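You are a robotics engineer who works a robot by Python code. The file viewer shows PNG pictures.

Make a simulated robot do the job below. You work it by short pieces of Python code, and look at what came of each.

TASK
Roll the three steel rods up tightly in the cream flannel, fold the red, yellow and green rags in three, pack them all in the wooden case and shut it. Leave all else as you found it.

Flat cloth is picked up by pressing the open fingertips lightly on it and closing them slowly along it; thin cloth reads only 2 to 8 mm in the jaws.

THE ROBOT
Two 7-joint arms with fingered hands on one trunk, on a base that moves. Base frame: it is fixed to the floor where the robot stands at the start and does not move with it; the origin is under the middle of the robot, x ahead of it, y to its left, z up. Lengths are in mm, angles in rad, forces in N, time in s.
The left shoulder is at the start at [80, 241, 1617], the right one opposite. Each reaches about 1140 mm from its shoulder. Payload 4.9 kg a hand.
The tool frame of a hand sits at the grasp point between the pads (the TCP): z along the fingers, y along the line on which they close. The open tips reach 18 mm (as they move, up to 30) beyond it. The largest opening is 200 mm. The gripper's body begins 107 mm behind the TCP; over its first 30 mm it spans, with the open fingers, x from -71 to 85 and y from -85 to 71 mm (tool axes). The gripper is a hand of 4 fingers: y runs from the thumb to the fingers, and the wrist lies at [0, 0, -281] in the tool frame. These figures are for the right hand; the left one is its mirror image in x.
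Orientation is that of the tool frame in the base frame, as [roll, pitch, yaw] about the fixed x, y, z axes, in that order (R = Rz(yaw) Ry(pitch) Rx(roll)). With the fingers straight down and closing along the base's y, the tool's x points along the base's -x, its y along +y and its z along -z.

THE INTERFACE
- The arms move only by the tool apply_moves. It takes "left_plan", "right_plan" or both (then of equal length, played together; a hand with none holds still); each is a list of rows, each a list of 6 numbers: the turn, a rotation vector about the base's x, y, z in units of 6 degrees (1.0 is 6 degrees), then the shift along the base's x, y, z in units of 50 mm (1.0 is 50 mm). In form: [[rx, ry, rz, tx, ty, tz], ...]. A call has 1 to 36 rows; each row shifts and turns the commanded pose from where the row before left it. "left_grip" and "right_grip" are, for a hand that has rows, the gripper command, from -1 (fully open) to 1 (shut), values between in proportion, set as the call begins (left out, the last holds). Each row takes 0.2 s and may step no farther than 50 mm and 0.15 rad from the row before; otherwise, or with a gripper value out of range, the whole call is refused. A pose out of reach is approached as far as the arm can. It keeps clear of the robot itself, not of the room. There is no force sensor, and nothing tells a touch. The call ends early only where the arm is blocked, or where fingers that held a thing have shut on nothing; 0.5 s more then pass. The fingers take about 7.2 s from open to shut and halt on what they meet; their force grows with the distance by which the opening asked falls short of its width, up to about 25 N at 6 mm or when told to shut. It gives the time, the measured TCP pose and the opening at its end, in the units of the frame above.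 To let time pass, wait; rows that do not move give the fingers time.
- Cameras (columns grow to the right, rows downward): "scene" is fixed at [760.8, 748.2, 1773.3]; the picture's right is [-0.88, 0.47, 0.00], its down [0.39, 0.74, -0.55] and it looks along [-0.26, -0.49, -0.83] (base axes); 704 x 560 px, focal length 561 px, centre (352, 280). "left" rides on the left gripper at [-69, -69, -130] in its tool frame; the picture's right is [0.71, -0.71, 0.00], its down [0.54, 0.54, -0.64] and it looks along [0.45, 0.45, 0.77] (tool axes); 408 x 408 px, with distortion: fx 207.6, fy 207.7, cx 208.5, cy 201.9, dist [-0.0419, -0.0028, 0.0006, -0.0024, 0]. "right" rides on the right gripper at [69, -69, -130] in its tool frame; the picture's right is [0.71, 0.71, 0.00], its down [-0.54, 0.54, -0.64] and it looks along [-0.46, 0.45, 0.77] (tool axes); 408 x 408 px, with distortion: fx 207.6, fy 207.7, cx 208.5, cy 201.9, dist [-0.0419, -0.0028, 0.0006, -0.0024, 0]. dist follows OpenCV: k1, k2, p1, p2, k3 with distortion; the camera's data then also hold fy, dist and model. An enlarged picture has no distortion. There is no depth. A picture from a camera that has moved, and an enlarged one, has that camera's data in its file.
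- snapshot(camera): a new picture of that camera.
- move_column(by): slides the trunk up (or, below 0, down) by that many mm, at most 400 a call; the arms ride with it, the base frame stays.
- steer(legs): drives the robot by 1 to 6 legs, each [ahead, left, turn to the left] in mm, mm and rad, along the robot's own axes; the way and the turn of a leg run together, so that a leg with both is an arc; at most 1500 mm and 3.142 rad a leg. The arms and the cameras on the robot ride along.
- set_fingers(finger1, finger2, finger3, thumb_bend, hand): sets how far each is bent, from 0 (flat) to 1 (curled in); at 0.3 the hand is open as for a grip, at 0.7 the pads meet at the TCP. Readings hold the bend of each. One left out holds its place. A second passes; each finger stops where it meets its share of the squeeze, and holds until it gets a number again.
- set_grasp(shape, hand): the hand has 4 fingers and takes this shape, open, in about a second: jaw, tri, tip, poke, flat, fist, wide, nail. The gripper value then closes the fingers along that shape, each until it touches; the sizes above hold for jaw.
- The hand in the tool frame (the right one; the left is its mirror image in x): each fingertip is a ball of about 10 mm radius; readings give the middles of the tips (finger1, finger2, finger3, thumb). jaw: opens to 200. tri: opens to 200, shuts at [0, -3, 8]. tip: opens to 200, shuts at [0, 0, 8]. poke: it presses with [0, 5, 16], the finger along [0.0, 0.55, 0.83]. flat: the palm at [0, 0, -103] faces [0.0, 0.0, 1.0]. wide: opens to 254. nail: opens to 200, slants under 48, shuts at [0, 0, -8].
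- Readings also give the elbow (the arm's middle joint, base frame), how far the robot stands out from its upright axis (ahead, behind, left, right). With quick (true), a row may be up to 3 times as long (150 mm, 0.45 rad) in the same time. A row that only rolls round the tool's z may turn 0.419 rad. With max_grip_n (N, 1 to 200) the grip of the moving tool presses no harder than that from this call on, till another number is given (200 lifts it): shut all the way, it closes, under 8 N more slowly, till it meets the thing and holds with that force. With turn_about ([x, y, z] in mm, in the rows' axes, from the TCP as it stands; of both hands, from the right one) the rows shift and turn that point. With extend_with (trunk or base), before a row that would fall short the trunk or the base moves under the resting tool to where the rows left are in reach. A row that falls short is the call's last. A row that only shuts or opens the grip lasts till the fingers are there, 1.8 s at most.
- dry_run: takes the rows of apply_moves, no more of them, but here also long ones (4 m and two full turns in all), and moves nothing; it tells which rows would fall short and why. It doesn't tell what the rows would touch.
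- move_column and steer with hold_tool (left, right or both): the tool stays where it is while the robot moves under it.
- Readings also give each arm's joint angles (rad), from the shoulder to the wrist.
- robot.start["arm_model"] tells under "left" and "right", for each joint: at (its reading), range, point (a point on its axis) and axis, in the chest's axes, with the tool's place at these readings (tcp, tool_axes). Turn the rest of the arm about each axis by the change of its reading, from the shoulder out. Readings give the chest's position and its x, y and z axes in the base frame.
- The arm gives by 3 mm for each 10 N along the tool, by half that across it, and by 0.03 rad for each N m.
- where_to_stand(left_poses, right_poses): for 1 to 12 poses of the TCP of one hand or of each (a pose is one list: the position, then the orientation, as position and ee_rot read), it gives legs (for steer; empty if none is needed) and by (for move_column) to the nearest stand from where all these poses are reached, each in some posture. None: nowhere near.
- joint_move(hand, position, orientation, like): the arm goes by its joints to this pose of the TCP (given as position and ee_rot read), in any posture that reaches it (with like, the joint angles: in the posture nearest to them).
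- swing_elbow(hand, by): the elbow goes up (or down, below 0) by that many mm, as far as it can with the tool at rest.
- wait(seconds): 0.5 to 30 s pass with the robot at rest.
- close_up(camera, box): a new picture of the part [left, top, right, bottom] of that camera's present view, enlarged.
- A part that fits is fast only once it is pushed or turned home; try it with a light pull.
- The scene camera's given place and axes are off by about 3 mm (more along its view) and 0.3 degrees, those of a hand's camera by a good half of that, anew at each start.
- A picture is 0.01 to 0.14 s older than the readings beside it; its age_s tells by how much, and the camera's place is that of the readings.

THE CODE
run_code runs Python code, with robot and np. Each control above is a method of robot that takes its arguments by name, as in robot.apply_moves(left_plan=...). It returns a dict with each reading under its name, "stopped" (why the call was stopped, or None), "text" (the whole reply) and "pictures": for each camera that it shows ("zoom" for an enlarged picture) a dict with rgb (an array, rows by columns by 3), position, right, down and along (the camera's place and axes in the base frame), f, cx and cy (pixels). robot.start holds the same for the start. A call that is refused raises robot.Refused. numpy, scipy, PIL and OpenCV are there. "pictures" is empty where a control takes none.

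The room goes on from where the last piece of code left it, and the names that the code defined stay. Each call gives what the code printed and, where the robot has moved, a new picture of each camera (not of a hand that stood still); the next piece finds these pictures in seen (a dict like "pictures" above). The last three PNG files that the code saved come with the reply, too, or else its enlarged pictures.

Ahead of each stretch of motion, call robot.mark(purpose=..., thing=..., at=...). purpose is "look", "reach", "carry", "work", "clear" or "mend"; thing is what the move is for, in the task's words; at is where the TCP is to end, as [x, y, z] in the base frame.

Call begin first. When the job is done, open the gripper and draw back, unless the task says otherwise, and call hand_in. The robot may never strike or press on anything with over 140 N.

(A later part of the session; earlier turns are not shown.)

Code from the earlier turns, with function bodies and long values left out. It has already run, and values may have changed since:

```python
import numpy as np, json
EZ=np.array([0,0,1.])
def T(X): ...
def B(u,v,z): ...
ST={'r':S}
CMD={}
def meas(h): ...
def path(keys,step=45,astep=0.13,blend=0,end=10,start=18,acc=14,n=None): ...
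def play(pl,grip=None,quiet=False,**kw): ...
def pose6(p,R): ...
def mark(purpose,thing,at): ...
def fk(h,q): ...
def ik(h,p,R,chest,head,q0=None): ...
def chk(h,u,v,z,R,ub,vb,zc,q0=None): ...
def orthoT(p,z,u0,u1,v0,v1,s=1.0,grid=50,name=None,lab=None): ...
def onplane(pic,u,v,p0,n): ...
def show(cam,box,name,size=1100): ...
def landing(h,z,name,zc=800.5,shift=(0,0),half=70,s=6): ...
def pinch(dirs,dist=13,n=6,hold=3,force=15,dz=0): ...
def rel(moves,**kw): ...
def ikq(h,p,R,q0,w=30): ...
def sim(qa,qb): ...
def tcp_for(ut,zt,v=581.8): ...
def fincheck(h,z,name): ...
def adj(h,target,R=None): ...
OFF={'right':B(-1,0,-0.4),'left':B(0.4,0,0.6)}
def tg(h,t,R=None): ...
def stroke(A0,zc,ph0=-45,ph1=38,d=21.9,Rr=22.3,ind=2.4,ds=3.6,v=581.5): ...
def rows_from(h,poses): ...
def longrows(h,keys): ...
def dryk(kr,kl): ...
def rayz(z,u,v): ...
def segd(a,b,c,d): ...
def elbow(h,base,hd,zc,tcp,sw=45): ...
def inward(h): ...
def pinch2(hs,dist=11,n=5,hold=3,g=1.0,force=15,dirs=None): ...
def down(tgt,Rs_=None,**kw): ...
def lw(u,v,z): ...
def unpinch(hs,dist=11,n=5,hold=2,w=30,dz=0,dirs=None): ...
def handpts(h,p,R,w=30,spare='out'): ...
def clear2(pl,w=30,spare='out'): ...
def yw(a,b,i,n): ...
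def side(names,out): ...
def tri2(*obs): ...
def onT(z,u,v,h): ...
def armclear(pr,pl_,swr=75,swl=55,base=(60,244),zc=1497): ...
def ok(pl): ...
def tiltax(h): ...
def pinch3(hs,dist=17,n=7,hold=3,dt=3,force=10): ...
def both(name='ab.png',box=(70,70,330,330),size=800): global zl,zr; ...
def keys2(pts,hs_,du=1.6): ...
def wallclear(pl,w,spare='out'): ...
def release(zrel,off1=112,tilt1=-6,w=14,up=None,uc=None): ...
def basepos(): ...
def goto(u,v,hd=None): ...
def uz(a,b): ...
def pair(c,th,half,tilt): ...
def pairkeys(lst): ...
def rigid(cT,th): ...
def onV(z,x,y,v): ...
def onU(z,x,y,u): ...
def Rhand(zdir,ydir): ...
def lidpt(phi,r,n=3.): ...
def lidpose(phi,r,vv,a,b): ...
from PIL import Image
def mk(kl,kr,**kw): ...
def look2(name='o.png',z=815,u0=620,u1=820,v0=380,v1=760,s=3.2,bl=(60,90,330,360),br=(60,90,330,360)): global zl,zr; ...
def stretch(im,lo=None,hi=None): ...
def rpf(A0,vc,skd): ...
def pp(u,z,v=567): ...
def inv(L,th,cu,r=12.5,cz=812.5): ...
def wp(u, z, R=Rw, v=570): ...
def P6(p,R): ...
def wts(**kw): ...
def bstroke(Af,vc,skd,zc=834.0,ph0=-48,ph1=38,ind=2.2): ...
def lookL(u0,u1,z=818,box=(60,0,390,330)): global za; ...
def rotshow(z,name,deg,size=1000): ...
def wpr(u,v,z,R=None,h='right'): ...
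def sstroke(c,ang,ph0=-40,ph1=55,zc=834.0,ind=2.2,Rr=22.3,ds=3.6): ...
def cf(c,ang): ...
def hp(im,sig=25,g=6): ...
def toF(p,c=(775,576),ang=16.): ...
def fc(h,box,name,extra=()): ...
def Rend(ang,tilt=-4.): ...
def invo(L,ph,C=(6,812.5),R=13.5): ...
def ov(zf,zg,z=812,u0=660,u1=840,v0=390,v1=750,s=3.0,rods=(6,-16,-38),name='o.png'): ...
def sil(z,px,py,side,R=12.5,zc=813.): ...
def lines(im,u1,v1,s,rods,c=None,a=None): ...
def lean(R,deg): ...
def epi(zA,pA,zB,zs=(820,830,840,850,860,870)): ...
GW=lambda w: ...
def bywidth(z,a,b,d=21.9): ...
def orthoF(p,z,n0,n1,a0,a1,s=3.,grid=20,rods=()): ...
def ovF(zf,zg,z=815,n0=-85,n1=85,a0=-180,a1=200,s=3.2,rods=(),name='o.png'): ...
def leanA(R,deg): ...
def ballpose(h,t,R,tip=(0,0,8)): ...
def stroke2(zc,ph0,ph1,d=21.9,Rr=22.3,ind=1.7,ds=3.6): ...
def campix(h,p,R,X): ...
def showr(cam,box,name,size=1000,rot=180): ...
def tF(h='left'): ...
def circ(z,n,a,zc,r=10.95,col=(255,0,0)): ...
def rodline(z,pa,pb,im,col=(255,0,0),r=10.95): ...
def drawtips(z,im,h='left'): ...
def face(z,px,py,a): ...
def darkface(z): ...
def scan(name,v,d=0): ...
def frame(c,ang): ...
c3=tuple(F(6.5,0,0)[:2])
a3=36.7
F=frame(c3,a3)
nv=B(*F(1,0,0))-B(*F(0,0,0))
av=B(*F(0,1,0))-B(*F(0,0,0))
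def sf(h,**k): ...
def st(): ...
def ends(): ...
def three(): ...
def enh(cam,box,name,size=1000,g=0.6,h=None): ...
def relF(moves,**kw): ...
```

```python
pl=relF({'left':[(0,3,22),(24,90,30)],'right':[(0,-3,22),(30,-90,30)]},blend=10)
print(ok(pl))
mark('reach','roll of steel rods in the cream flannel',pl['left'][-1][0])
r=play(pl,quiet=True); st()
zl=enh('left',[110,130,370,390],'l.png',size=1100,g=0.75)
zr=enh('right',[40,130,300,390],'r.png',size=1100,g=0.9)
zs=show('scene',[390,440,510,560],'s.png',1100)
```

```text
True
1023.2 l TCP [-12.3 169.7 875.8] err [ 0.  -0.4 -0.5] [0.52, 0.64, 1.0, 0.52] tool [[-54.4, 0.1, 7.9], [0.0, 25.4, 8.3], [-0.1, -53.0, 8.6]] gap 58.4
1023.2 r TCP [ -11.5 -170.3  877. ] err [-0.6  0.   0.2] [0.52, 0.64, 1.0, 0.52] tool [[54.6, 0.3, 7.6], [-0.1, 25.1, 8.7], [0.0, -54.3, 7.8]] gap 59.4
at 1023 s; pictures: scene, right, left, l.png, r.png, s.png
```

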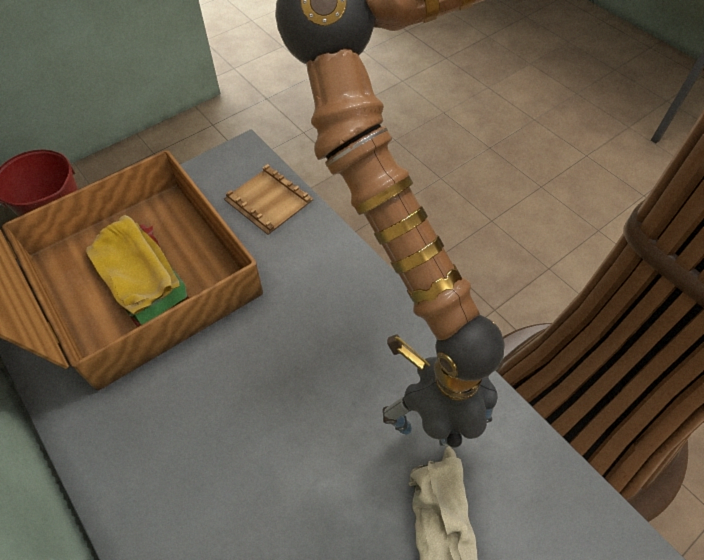

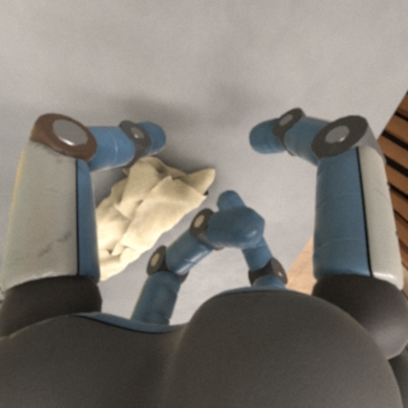

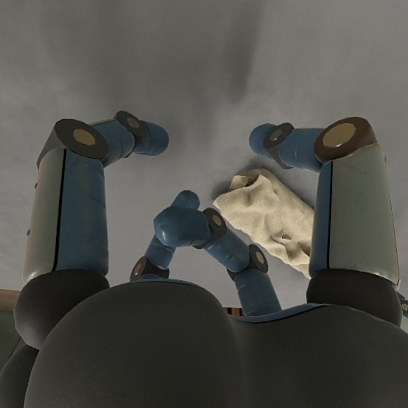

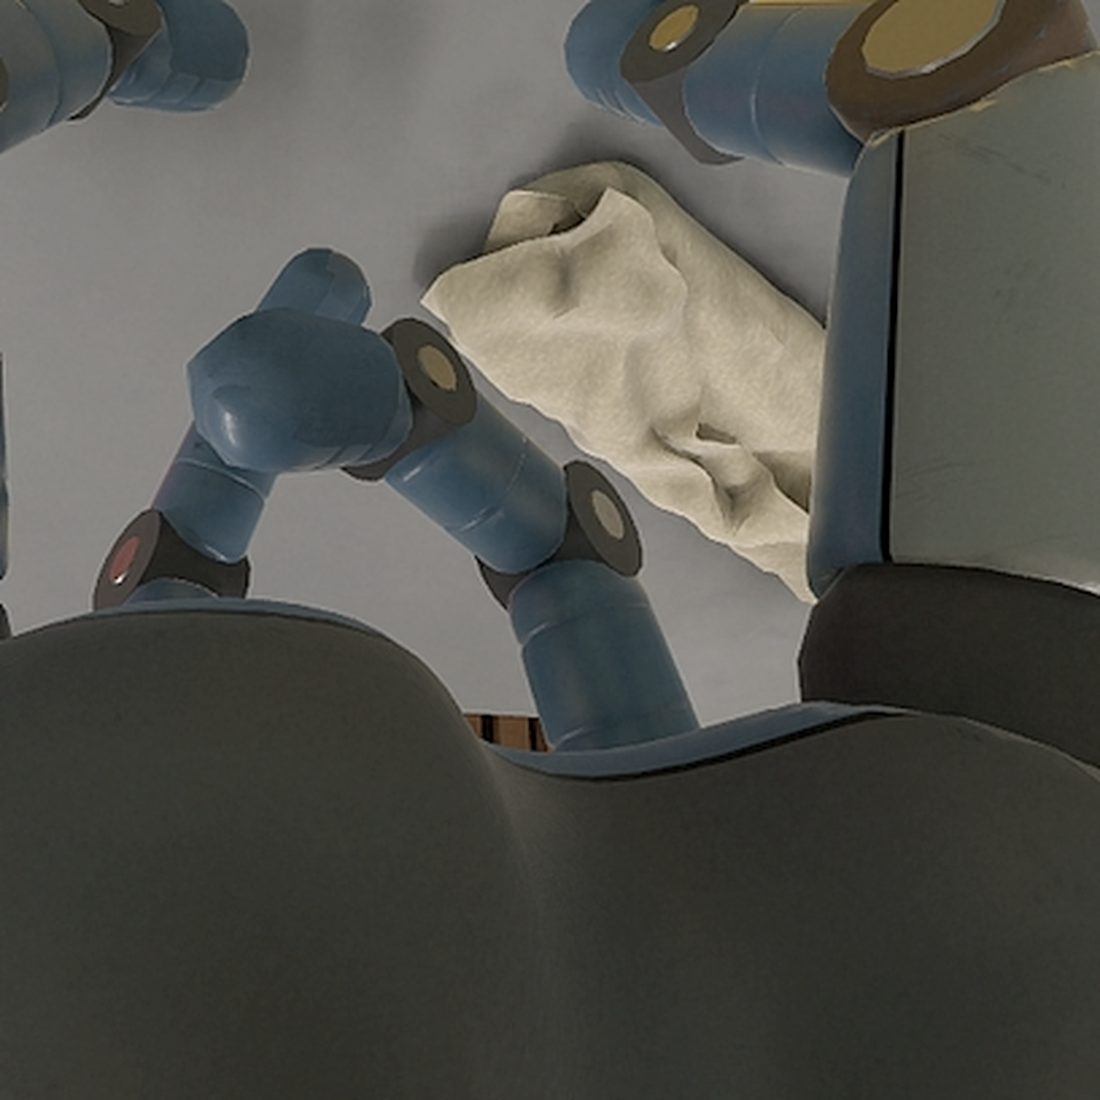

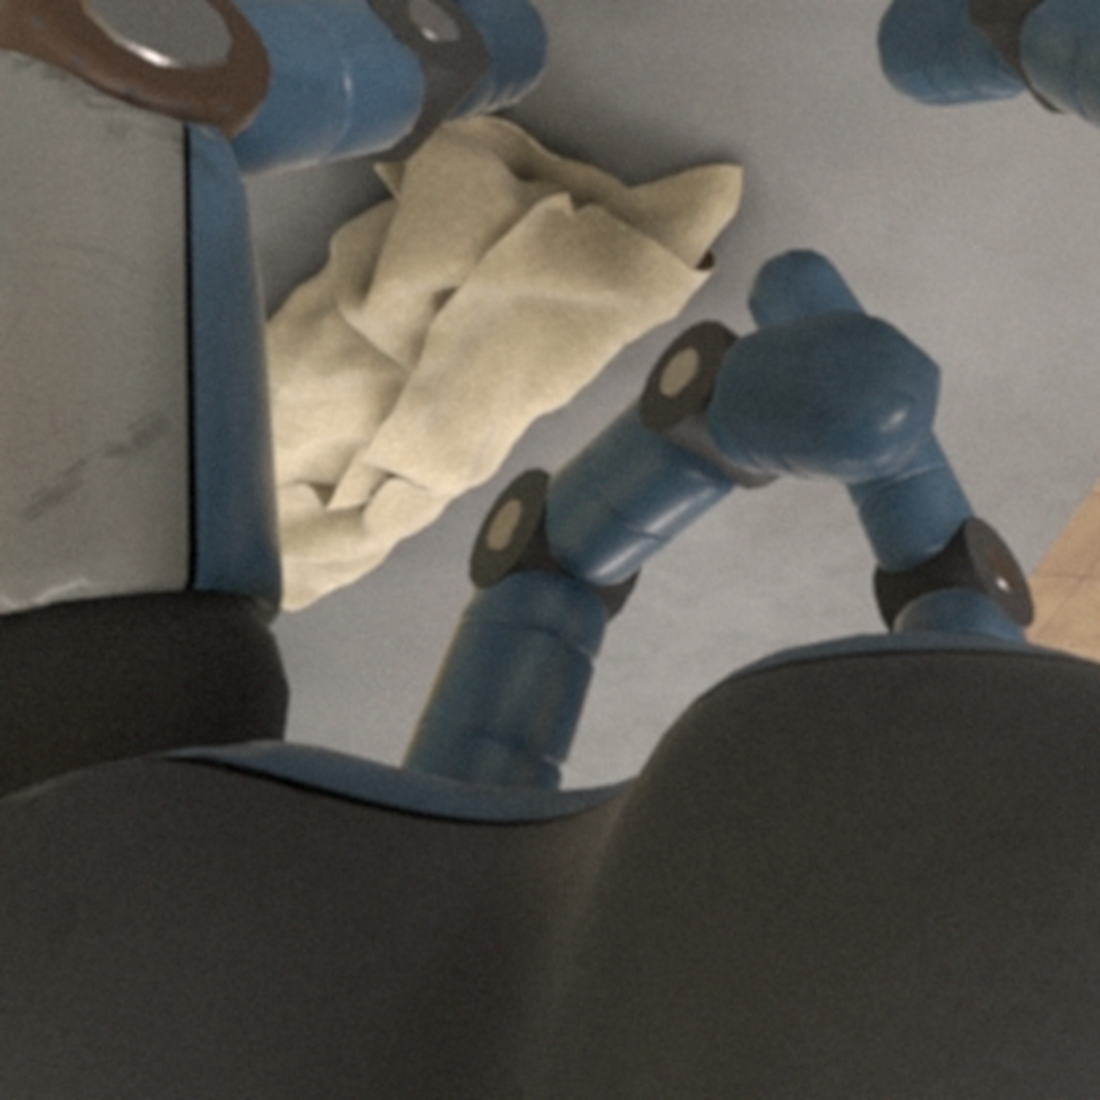

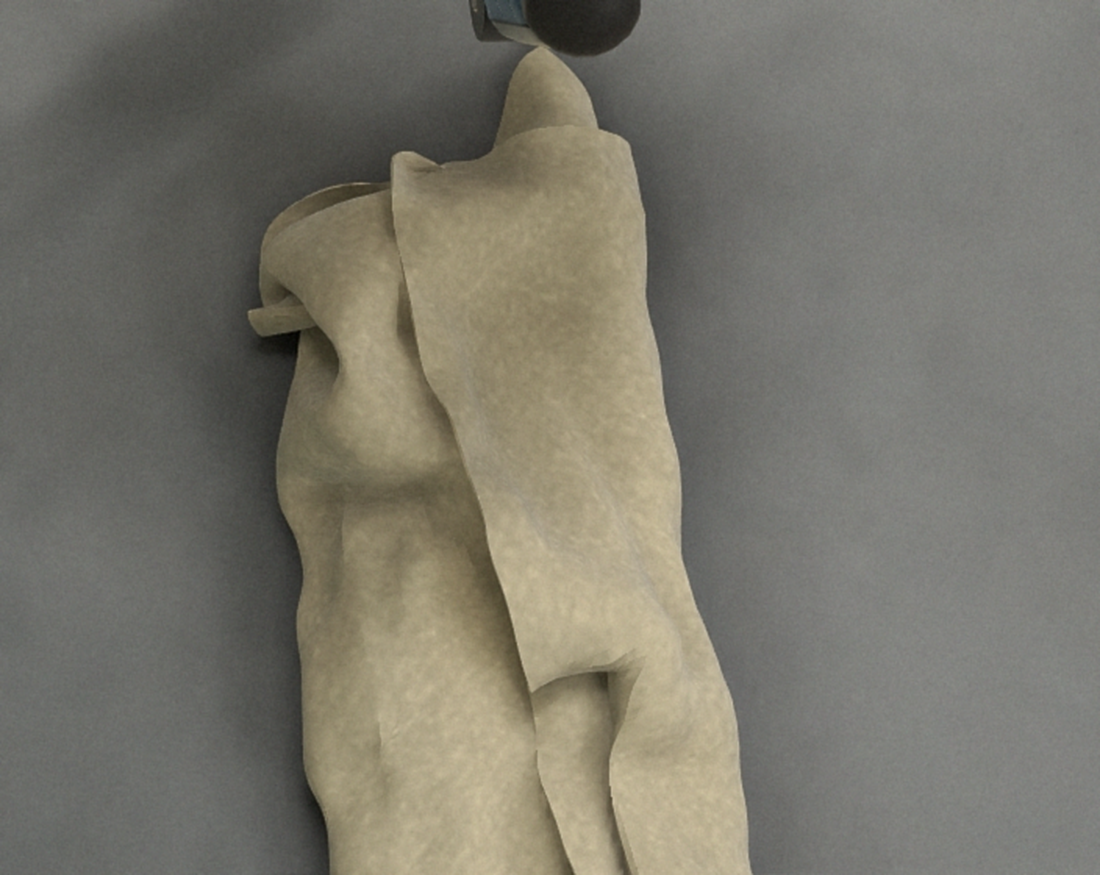

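```python
ims=[orthoF(z,820,-80,70,-170,170,3.4) for z in (zs,zl,zr)]
im=Image.new('RGB',(ims[0].size[0],ims[0].size[1]*3))
for i,x in enumerate(ims): im.paste(x,(0,i*ims[0].size[1]))
im.save('o.png')
print([np.r_[toF(T(np.array(z['position'])),c3,a3),z['position'][2]].round(0) for z in (zs,zl,zr)])
```

```text
[array([-158.,  140., 1773.]), array([ -81.,  239., 1006.]), array([ -81., -240., 1008.])]
at 1023 s; pictures: o.png
```

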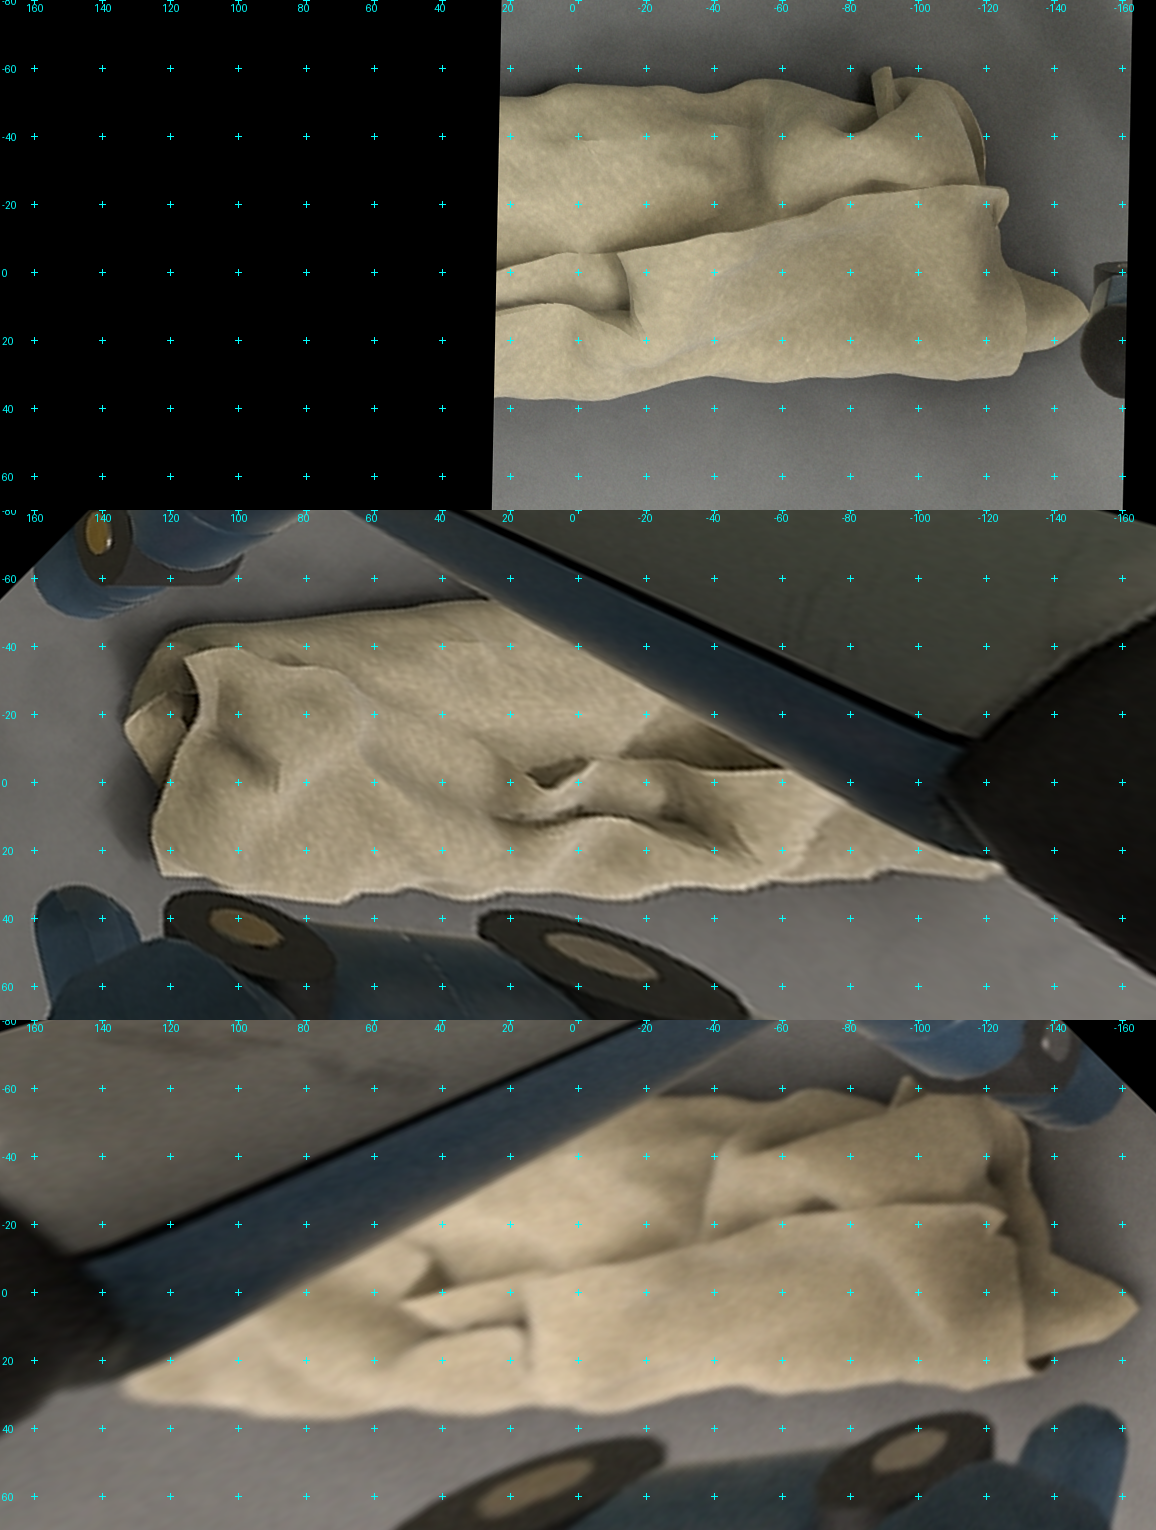

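```python
sf('left',finger1=0.45,finger2=0.51,thumb_bend=0.51)
sf('right',finger1=0.45,finger2=0.51,thumb_bend=0.51)
def tgF(h,n,a,z,R=None): return (B(*F(n,a,z))-OFF[h],CMD[h][1] if R is None else R)
for h in ('left','right'): OFF[h]=meas(h)[0]-CMD[h][0]
print(OFF)
pl=path({'left':[tgF('left',-9,86,862),tgF('left',-9,86,823.5)],'right':[tgF('right',-11,-86,862),tgF('right',-11,-86,823.5)]},blend=8)
print(ok(pl))
mark('mend','steel rods in the cream flannel',pl['left'][-1][0])
r=play(pl,quiet=True); st(); print(tF('left'),tF('right'))
three()
```

```text
1024.4 l TCP [-12.3 169.4 875.9] err [-0.1 -0.7 -0.4] [0.45, 0.55, 1.0, 0.51] tool [[-72.0, 0.4, 8.6], [0.2, 48.3, 8.1], [0.4, -57.4, 8.1]] gap 85.7
1024.4 r TCP [ -11.6 -169.9  877.1] err [-0.3  0.3  0.3] [0.52, 0.64, 1.0, 0.52] tool [[54.6, 0.3, 7.6], [-0.1, 25.1, 8.7], [0.0, -54.3, 7.8]] gap 59.4
1025.7 l TCP [-12.3 169.4 875.9] err [-0.1 -0.7 -0.4] [0.45, 0.51, 1.0, 0.51] tool [[-72.0, 0.4, 8.6], [0.8, 56.6, 8.3], [0.4, -57.4, 8.1]] gap 94.0
1025.7 r TCP [ -11.6 -169.9  877.1] err [-0.3  0.3  0.3] [0.45, 0.54, 1.0, 0.51] tool [[72.1, -0.6, 7.6], [-0.1, 49.8, 8.1], [0.3, -56.7, 7.3]] gap 86.5
{'right': array([-1.4,  0.3,  0.2]), 'left': array([ 2.3, -0.8, -2. ])}
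True
1027.3 l TCP [ -8.9  86.  824.1] err [-0.1  0.1  0.6] [0.45, 0.51, 1.0, 0.51] tool [[-72.0, 0.4, 8.6], [0.8, 56.6, 8.3], [0.4, -57.4, 8.1]] gap 94.0
1027.3 r TCP [-11.3 -86.1 822.5] err [ 0.2 -0.2 -1. ] [0.45, 0.51, 1.0, 0.51] tool [[72.1, -0.6, 7.6], [0.1, 56.4, 8.7], [0.3, -56.7, 7.3]] gap 93.1
[[-8.1, 158.0, 815.5], [47.7, 84.9, 816.0], [-9.7, 112.2, 881.1], [-66.3, 85.9, 815.8]] [[-12.3, -158.2, 814.9], [45.2, -86.5, 814.0], [-11.5, -111.3, 879.4], [-68.0, -86.0, 815.0]]
at 1027 s; pictures: scene, right, left, l.png, r.png, s.png
```

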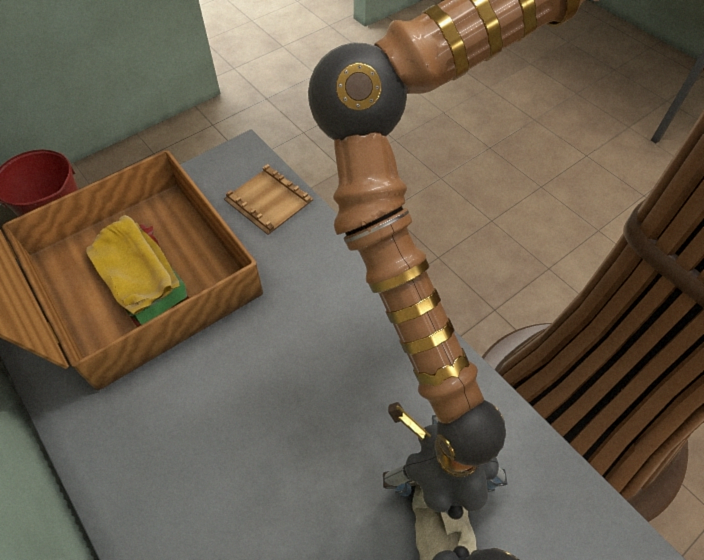

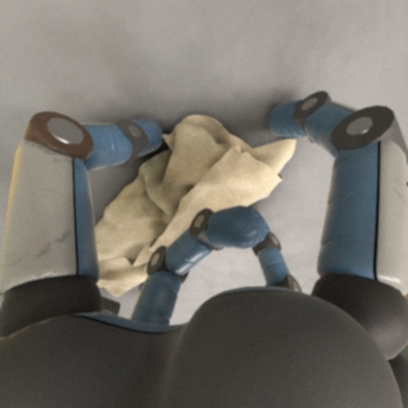

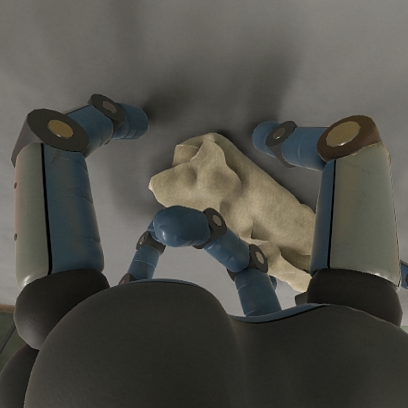

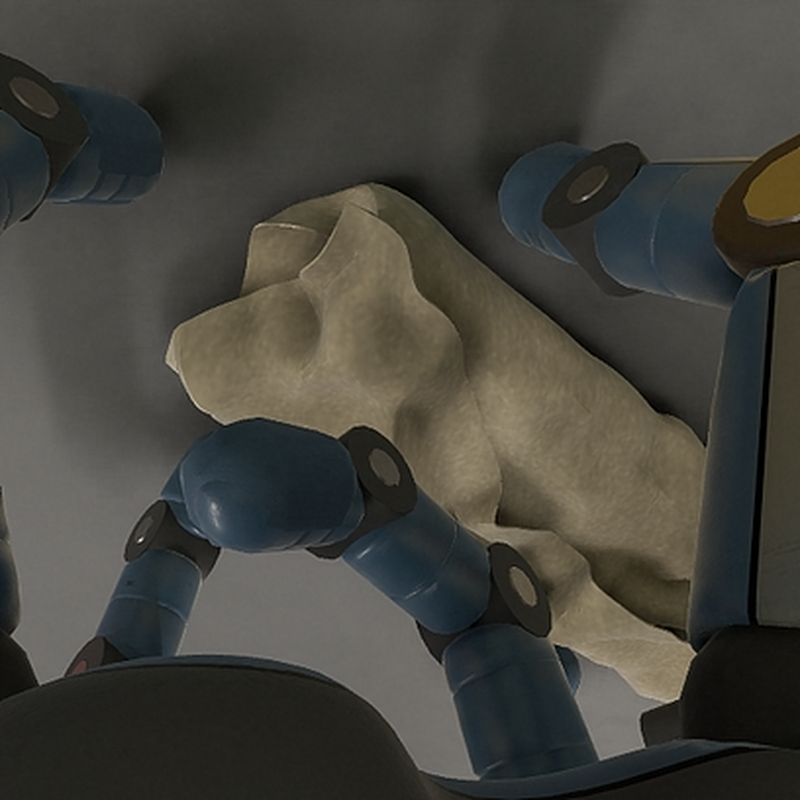

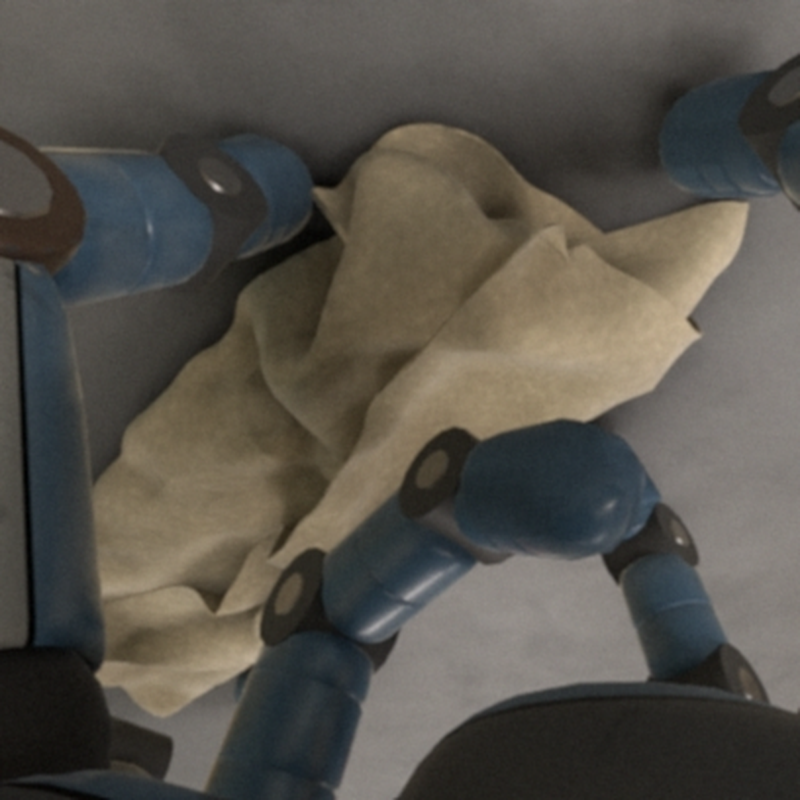

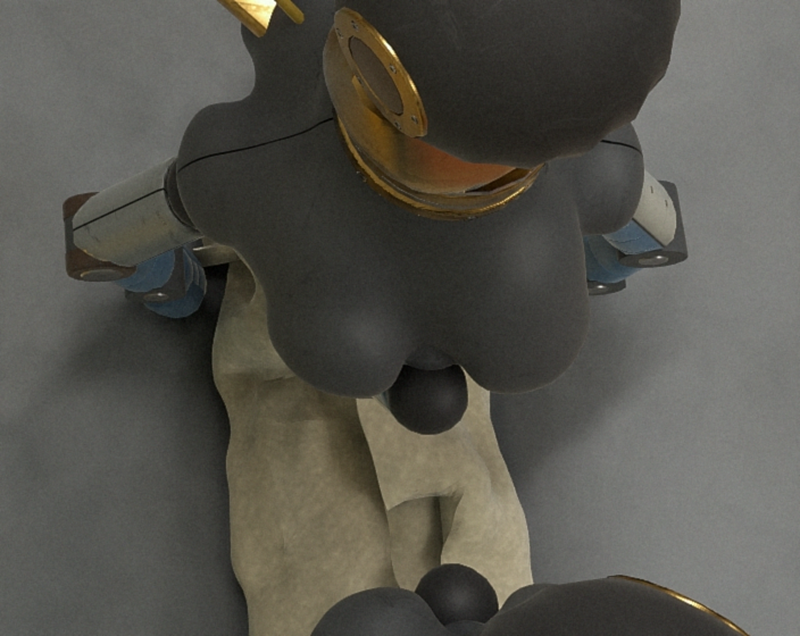

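```python
r=play(path({'left':[tgF('left',-16,86,822.5)],'right':[tgF('right',-16,-86,823.5)]},n=2),quiet=True)
sf('left',finger2=0.545,thumb_bend=0.545)
sf('right',finger2=0.571,thumb_bend=0.571)
sf('left',finger2=0.571,thumb_bend=0.571)
print(tF('left'),tF('right'))
three()
```

```text
1029.0 l TCP [-15.6  86.6 822.8] err [0.1 0.7 0.3] [0.45, 0.54, 1.0, 0.54] tool [[-72.0, 0.4, 8.6], [0.4, 50.9, 7.5], [-0.6, -49.2, 8.4]] gap 80.1
1029.0 r TCP [-16.2 -85.8 822.8] err [ 0.3  0.1 -0.7] [0.45, 0.51, 1.0, 0.51] tool [[72.1, -0.6, 7.6], [0.1, 56.4, 8.7], [0.3, -56.7, 7.3]] gap 93.1
1029.9 l TCP [-15.7  86.6 822.8] err [0.2 0.7 0.3] [0.45, 0.54, 1.0, 0.54] tool [[-72.0, 0.4, 8.6], [0.1, 50.4, 7.3], [-0.6, -49.2, 8.4]] gap 79.6
1029.9 r TCP [-15.9 -85.8 822.9] err [ 0.1  0.2 -0.6] [0.45, 0.57, 1.0, 0.57] tool [[72.1, -0.6, 7.6], [0.8, 43.4, 8.4], [-0.2, -43.1, 8.1]] gap 66.5
1030.8 l TCP [-15.5  86.6 822.8] err [-0.   0.8  0.3] [0.45, 0.57, 1.0, 0.57] tool [[-72.0, 0.4, 8.6], [-0.6, 42.9, 7.8], [0.2, -42.0, 7.9]] gap 64.9
1030.8 r TCP [-16.  -85.7 822.8] err [ 0.2  0.2 -0.7] [0.45, 0.57, 1.0, 0.57] tool [[72.1, -0.6, 7.6], [0.8, 43.4, 8.4], [0.2, -42.1, 7.6]] gap 65.5
[[-14.7, 158.6, 814.2], [27.4, 87.0, 815.2], [-16.3, 112.8, 879.8], [-57.5, 86.7, 814.7]] [[-17.0, -157.8, 815.2], [27.4, -86.8, 814.6], [-16.3, -110.9, 879.7], [-58.1, -85.7, 815.0]]
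at 1031 s; pictures: scene, right, left, l.png, r.png, s.png
```

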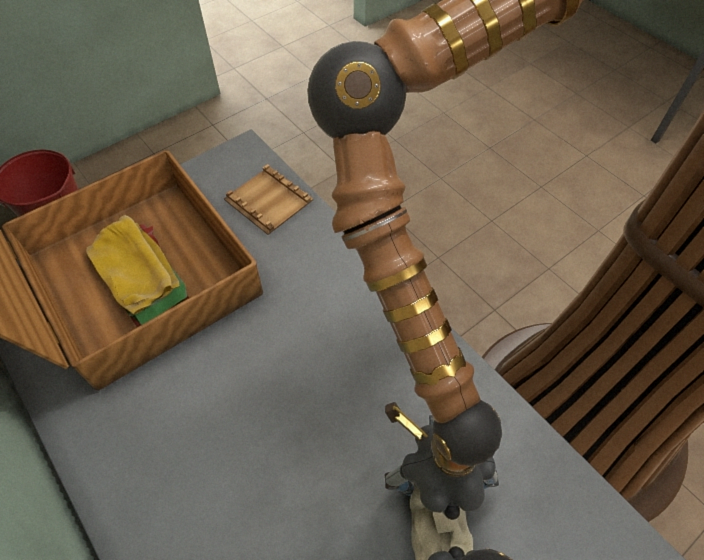

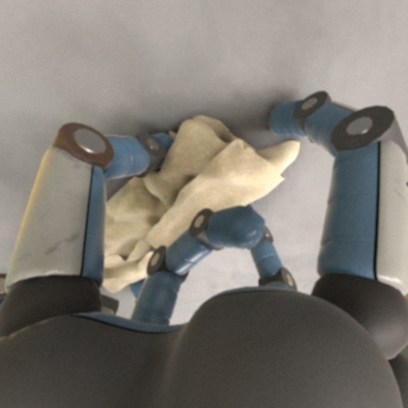

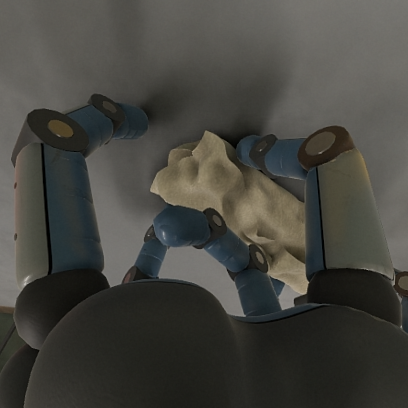

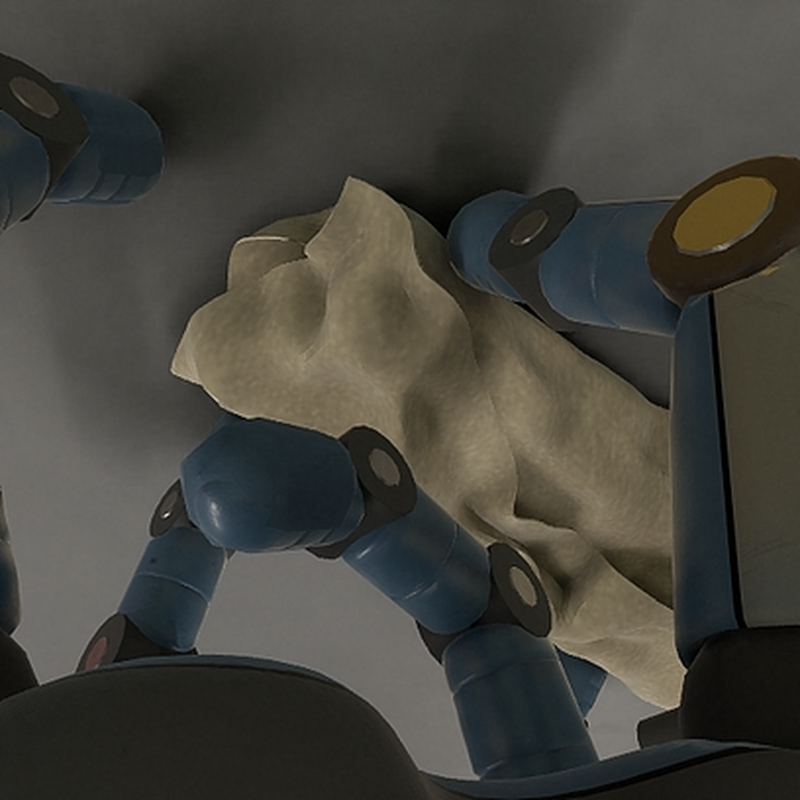

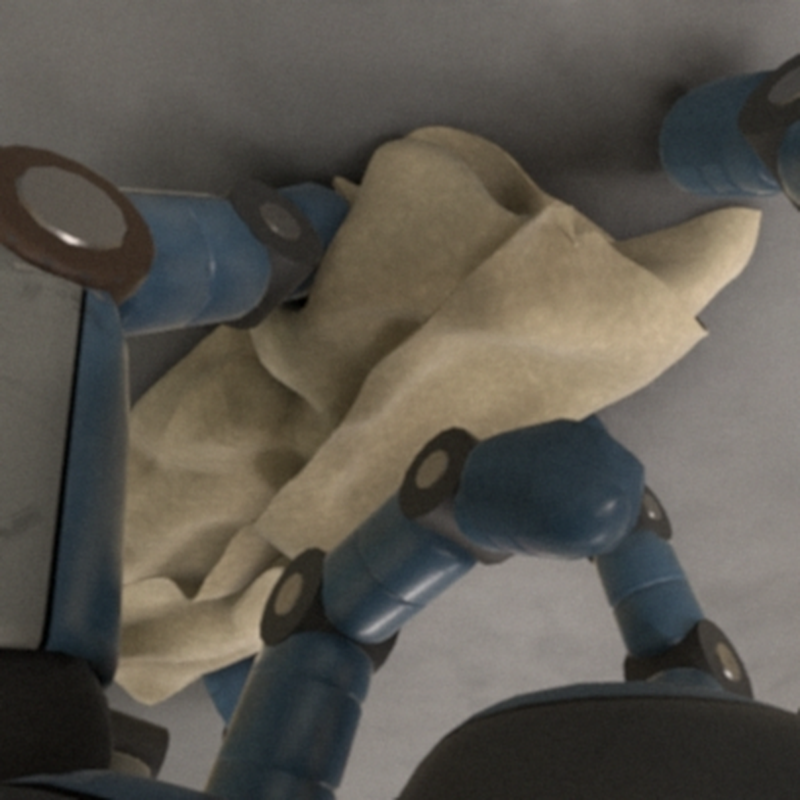

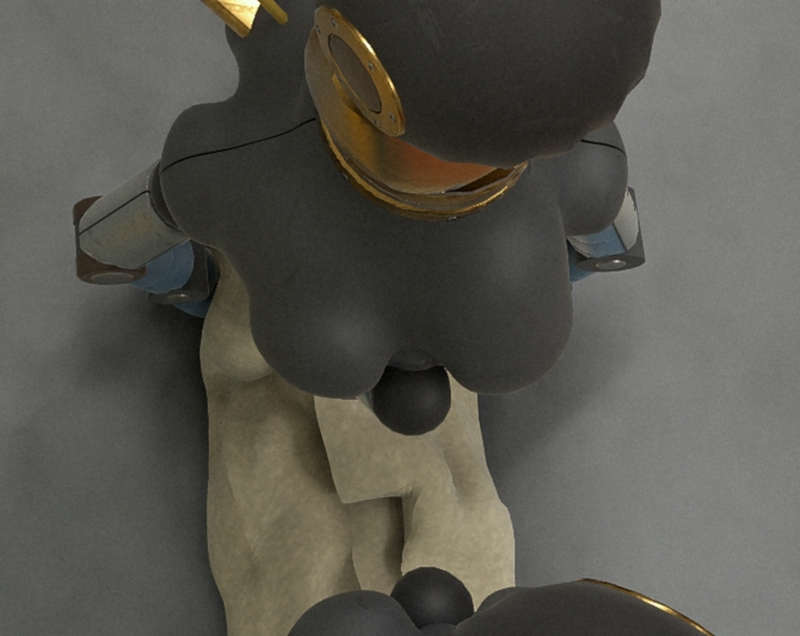

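```python
sf('right',finger2=0.581,thumb_bend=0.581)
sf('left',finger2=0.581,thumb_bend=0.581)
print(tF('left'),tF('right'))
print([k for k in ST['r'].keys()])
```

```text
1031.7 l TCP [-15.8  86.5 822.8] err [0.2 0.6 0.3] [0.45, 0.57, 1.0, 0.57] tool [[-72.0, 0.4, 8.6], [-0.6, 42.9, 7.8], [0.2, -42.0, 7.9]] gap 64.9
1031.7 r TCP [-16.2 -85.8 823. ] err [ 0.3  0.1 -0.5] [0.45, 0.57, 1.0, 0.58] tool [[72.1, -0.6, 7.6], [-0.5, 42.6, 8.7], [-0.5, -40.8, 7.9]] gap 63.4
1032.6 l TCP [-15.6  86.6 823. ] err [0.1 0.7 0.5] [0.45, 0.57, 1.0, 0.58] tool [[-72.0, 0.4, 8.6], [0.5, 41.2, 7.7], [0.0, -40.7, 9.4]] gap 61.9
1032.6 r TCP [-16.1 -85.8 822.9] err [ 0.2  0.1 -0.6] [0.45, 0.57, 1.0, 0.58] tool [[72.1, -0.6, 7.6], [-0.5, 42.6, 8.7], [-0.5, -40.8, 7.9]] gap 63.4
[[-14.8, 158.6, 814.4], [25.6, 85.9, 815.4], [-16.4, 112.8, 880.0], [-56.3, 86.8, 813.5]] [[-17.1, -157.9, 815.3], [26.6, -85.6, 814.4], [-16.3, -111.0, 879.8], [-56.8, -85.1, 814.9]]
['stopped', 'text', 't', 'left_position', 'left_ee_rot', 'left_grip_width', 'left_shape', 'left_bend', 'left_fingertips', 'left_joint angles', 'left_elbow', 'right_position', 'right_ee_rot', 'right_grip_width', 'right_shape', 'right_bend', 'right_fingertips', 'right_joint angles', 'right_elbow', 'trunk travel left (down, up)', 'robot x, y, heading', 'stands out', 'chest position', 'chest axes', 'pictures']
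at 1033 s; pictures: scene
```

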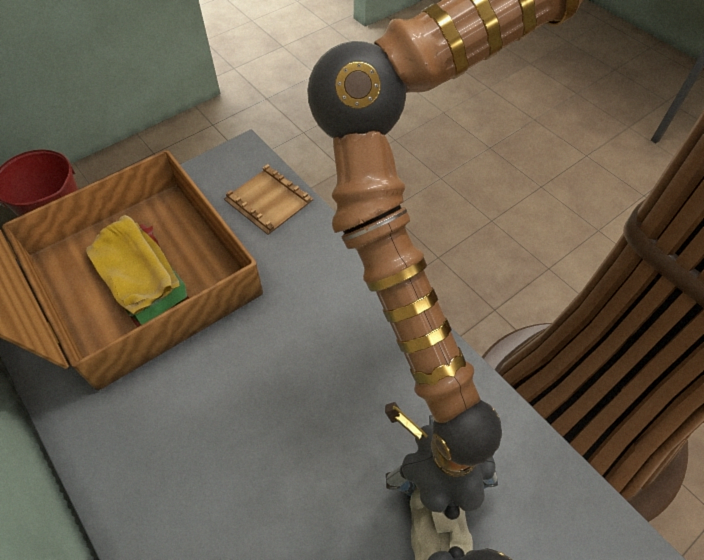

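```python
r=play(rel({'left':[(0,0,-3.3)],'right':[(0,0,-3.3)]},n=2),quiet=True); st()
sf('right',finger2=0.596,thumb_bend=0.596)
sf('left',finger2=0.596,thumb_bend=0.596)
print(tF('left'),tF('right'))
three()
```

```text
1033.5 l TCP [-15.5  86.3 820. ] err [-0.3  0.5  0.8] [0.45, 0.57, 1.0, 0.58] tool [[-72.0, 0.4, 8.6], [-0.3, 42.0, 8.4], [0.0, -41.1, 7.1]] gap 63.1
1033.5 r TCP [-15.8 -86.  820.3] err [-0.1  0.1  0.1] [0.45, 0.57, 1.0, 0.58] tool [[72.1, -0.6, 7.6], [-0.5, 42.6, 8.7], [-0.5, -40.8, 7.9]] gap 63.4
1034.8 l TCP [-15.8  86.1 820. ] err [-0.1  0.2  0.8] [0.45, 0.56, 1.0, 0.59] tool [[-72.0, 0.4, 8.6], [0.2, 44.3, 8.5], [-0.2, -37.8, 7.5]] gap 62.1
1034.8 r TCP [-16.3 -86.3 820.7] err [ 0.1 -0.4  0.5] [0.45, 0.56, 1.0, 0.59] tool [[72.1, -0.6, 7.6], [-0.1, 44.3, 9.3], [0.1, -38.3, 8.6]] gap 62.6
1036.2 l TCP [-15.2  86.7 820.6] err [-0.3  1.1  1.4] [0.45, 0.56, 1.0, 0.58] tool [[-72.0, 0.4, 8.6], [0.7, 44.9, 10.4], [-0.5, -37.5, 6.4]] gap 62.4
1036.2 r TCP [-15.4 -86.  820.7] err [-0.5  0.3  0.5] [0.45, 0.57, 1.0, 0.59] tool [[72.1, -0.6, 7.6], [-0.3, 41.6, 8.3], [-0.1, -40.1, 9.3]] gap 61.7
[[-14.3, 158.7, 812.0], [29.9, 85.7, 810.7], [-16.3, 112.9, 877.6], [-52.6, 87.4, 813.8]] [[-16.4, -158.1, 813.1], [26.2, -86.0, 812.5], [-15.5, -111.2, 877.6], [-55.5, -85.7, 811.3]]
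at 1037 s; pictures: scene, l.png, r.png, s.png
```

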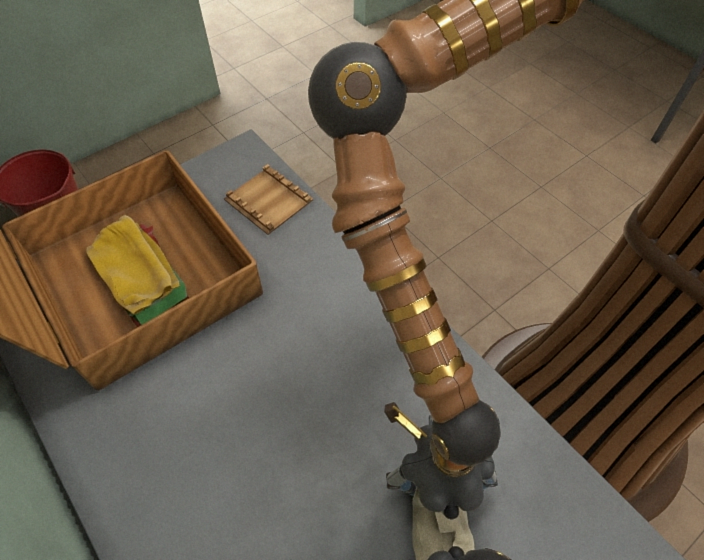

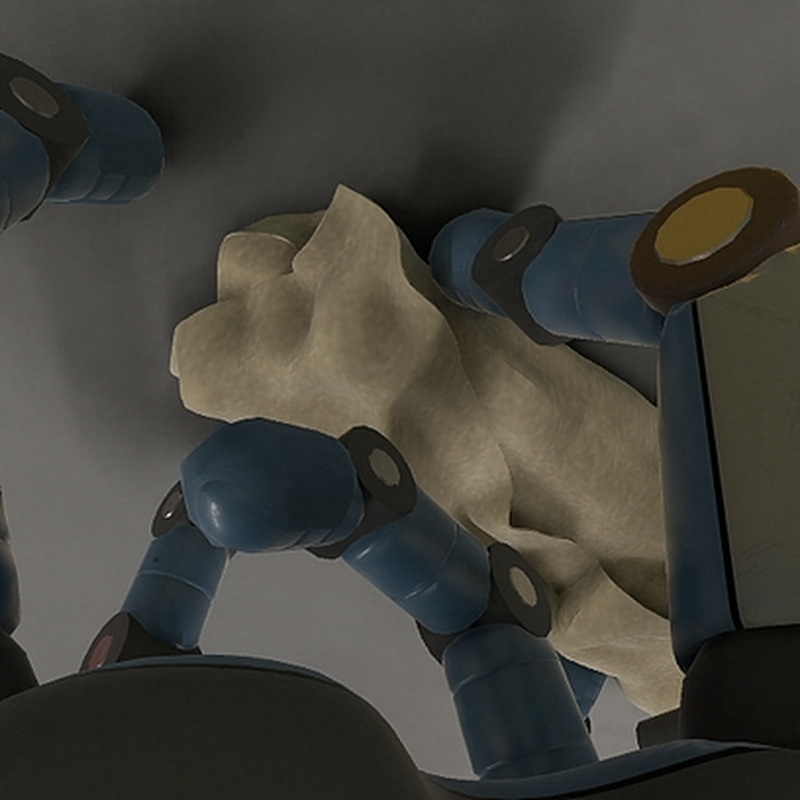

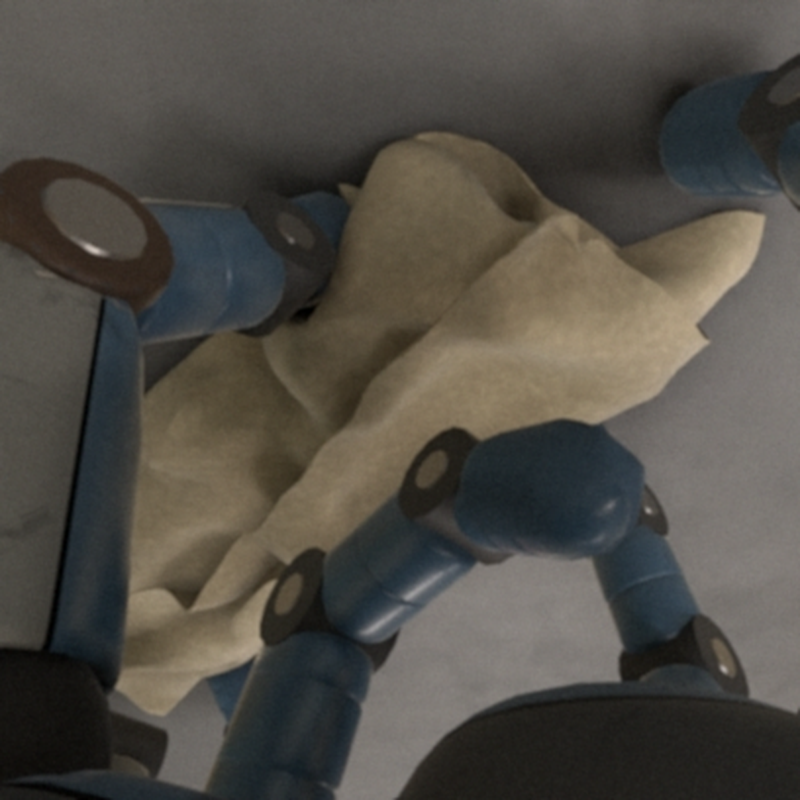

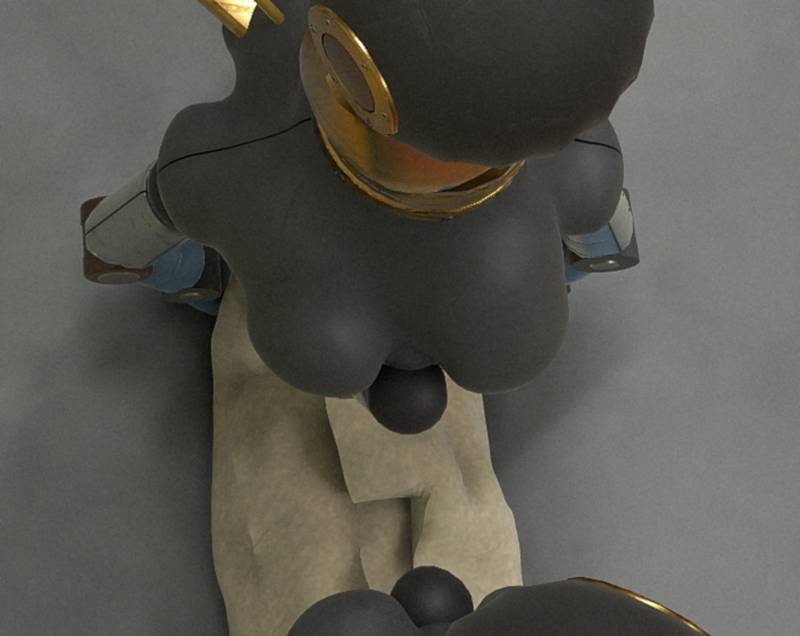

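```python
mark('reach','roll of steel rods in the cream flannel',B(*F(-10.7,121,852)))
sf('left',finger2=0.545,thumb_bend=0.555)
sf('right',finger2=0.55,thumb_bend=0.55)
pl=path({'left':[tgF('left',-12,88,858),tgF('left',-10.7,121,862)],'right':[tgF('right',-15,-88,858),tgF('right',-15.4,-121,862)]},blend=6)
r=play(pl,quiet=True)
sf('left',finger1=0.695,finger2=0.652,thumb_bend=0.652)
sf('right',finger1=0.695,finger2=0.652,thumb_bend=0.652)
ST['r']=robot.wait(seconds=0.5); st()
print(tF('left'),tF('right'))
three()
```

```text
1038.7 l TCP [-15.4  86.5 819.9] err [-0.2  0.7  0.7] [0.45, 0.54, 1.0, 0.55] tool [[-72.0, 0.4, 8.6], [-0.6, 49.1, 7.7], [0.3, -47.2, 7.5]] gap 76.3
1038.7 r TCP [-16.5 -85.7 820.3] err [ 0.5 -0.1  0.1] [0.45, 0.58, 1.0, 0.58] tool [[72.1, -0.6, 7.6], [2.2, 38.9, 8.4], [-0.2, -41.5, 8.5]] gap 60.4
1040.1 l TCP [-15.3  86.2 819.9] err [-0.5  0.6  0.7] [0.45, 0.54, 1.0, 0.55] tool [[-72.0, 0.4, 8.6], [-0.6, 49.1, 7.7], [0.3, -47.2, 7.5]] gap 76.3
1040.1 r TCP [-16.3 -86.  820.9] err [ 0.2 -0.2  0.7] [0.45, 0.55, 1.0, 0.57] tool [[72.1, -0.6, 7.6], [0.2, 47.3, 7.7], [0.0, -45.4, 10.4]] gap 72.7
1042.5 l TCP [-10.3 121.  862.5] err [-0.4  0.2  0.5] [0.51, 0.62, 1.0, 0.65] tool [[-54.4, -0.4, 15.1], [0.2, 29.5, 11.0], [-0.6, -22.0, 7.4]] gap 31.5
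1042.5 r TCP [ -15.2 -121.   861.8] err [-0.1  0.1 -0.2] [0.45, 0.55, 1.0, 0.55] tool [[72.1, -0.6, 7.6], [0.2, 47.3, 7.7], [0.1, -46.6, 7.6]] gap 73.9
1043.8 l TCP [-10.3 121.  862.5] err [-0.4  0.2  0.5] [0.65, 0.65, 1.0, 0.65] tool [[-19.9, -0.1, 10.9], [-0.6, 22.1, 7.4], [-0.6, -22.0, 7.4]] gap 24.1
1043.8 r TCP [ -15.2 -121.   861.7] err [-0.1  0.1 -0.3] [0.52, 0.64, 1.0, 0.65] tool [[51.8, -0.8, 15.4], [-0.4, 23.2, 8.1], [-0.2, -22.3, 7.8]] gap 25.5
1044.3 l TCP [-10.3 121.  862.5] err [-0.4  0.2  0.5] [0.69, 0.65, 1.0, 0.65] tool [[-12.5, 0.2, 8.1], [-0.6, 22.1, 7.4], [-0.6, -22.0, 7.4]] gap 24.1
1044.3 r TCP [ -15.2 -121.   861.8] err [-0.1  0.1 -0.2] [0.57, 0.65, 1.0, 0.65] tool [[37.8, 0.2, 15.4], [-0.5, 22.2, 7.9], [-0.2, -22.3, 7.8]] gap 24.5
[[-10.0, 133.5, 854.4], [11.8, 121.4, 855.2], [-11.1, 147.2, 919.5], [-32.3, 121.7, 855.0]] [[-15.2, -158.8, 846.5], [7.0, -120.5, 853.9], [-15.1, -146.0, 918.8], [-37.5, -120.7, 854.0]]
at 1044 s; pictures: scene, right, left, l.png, r.png, s.png
```

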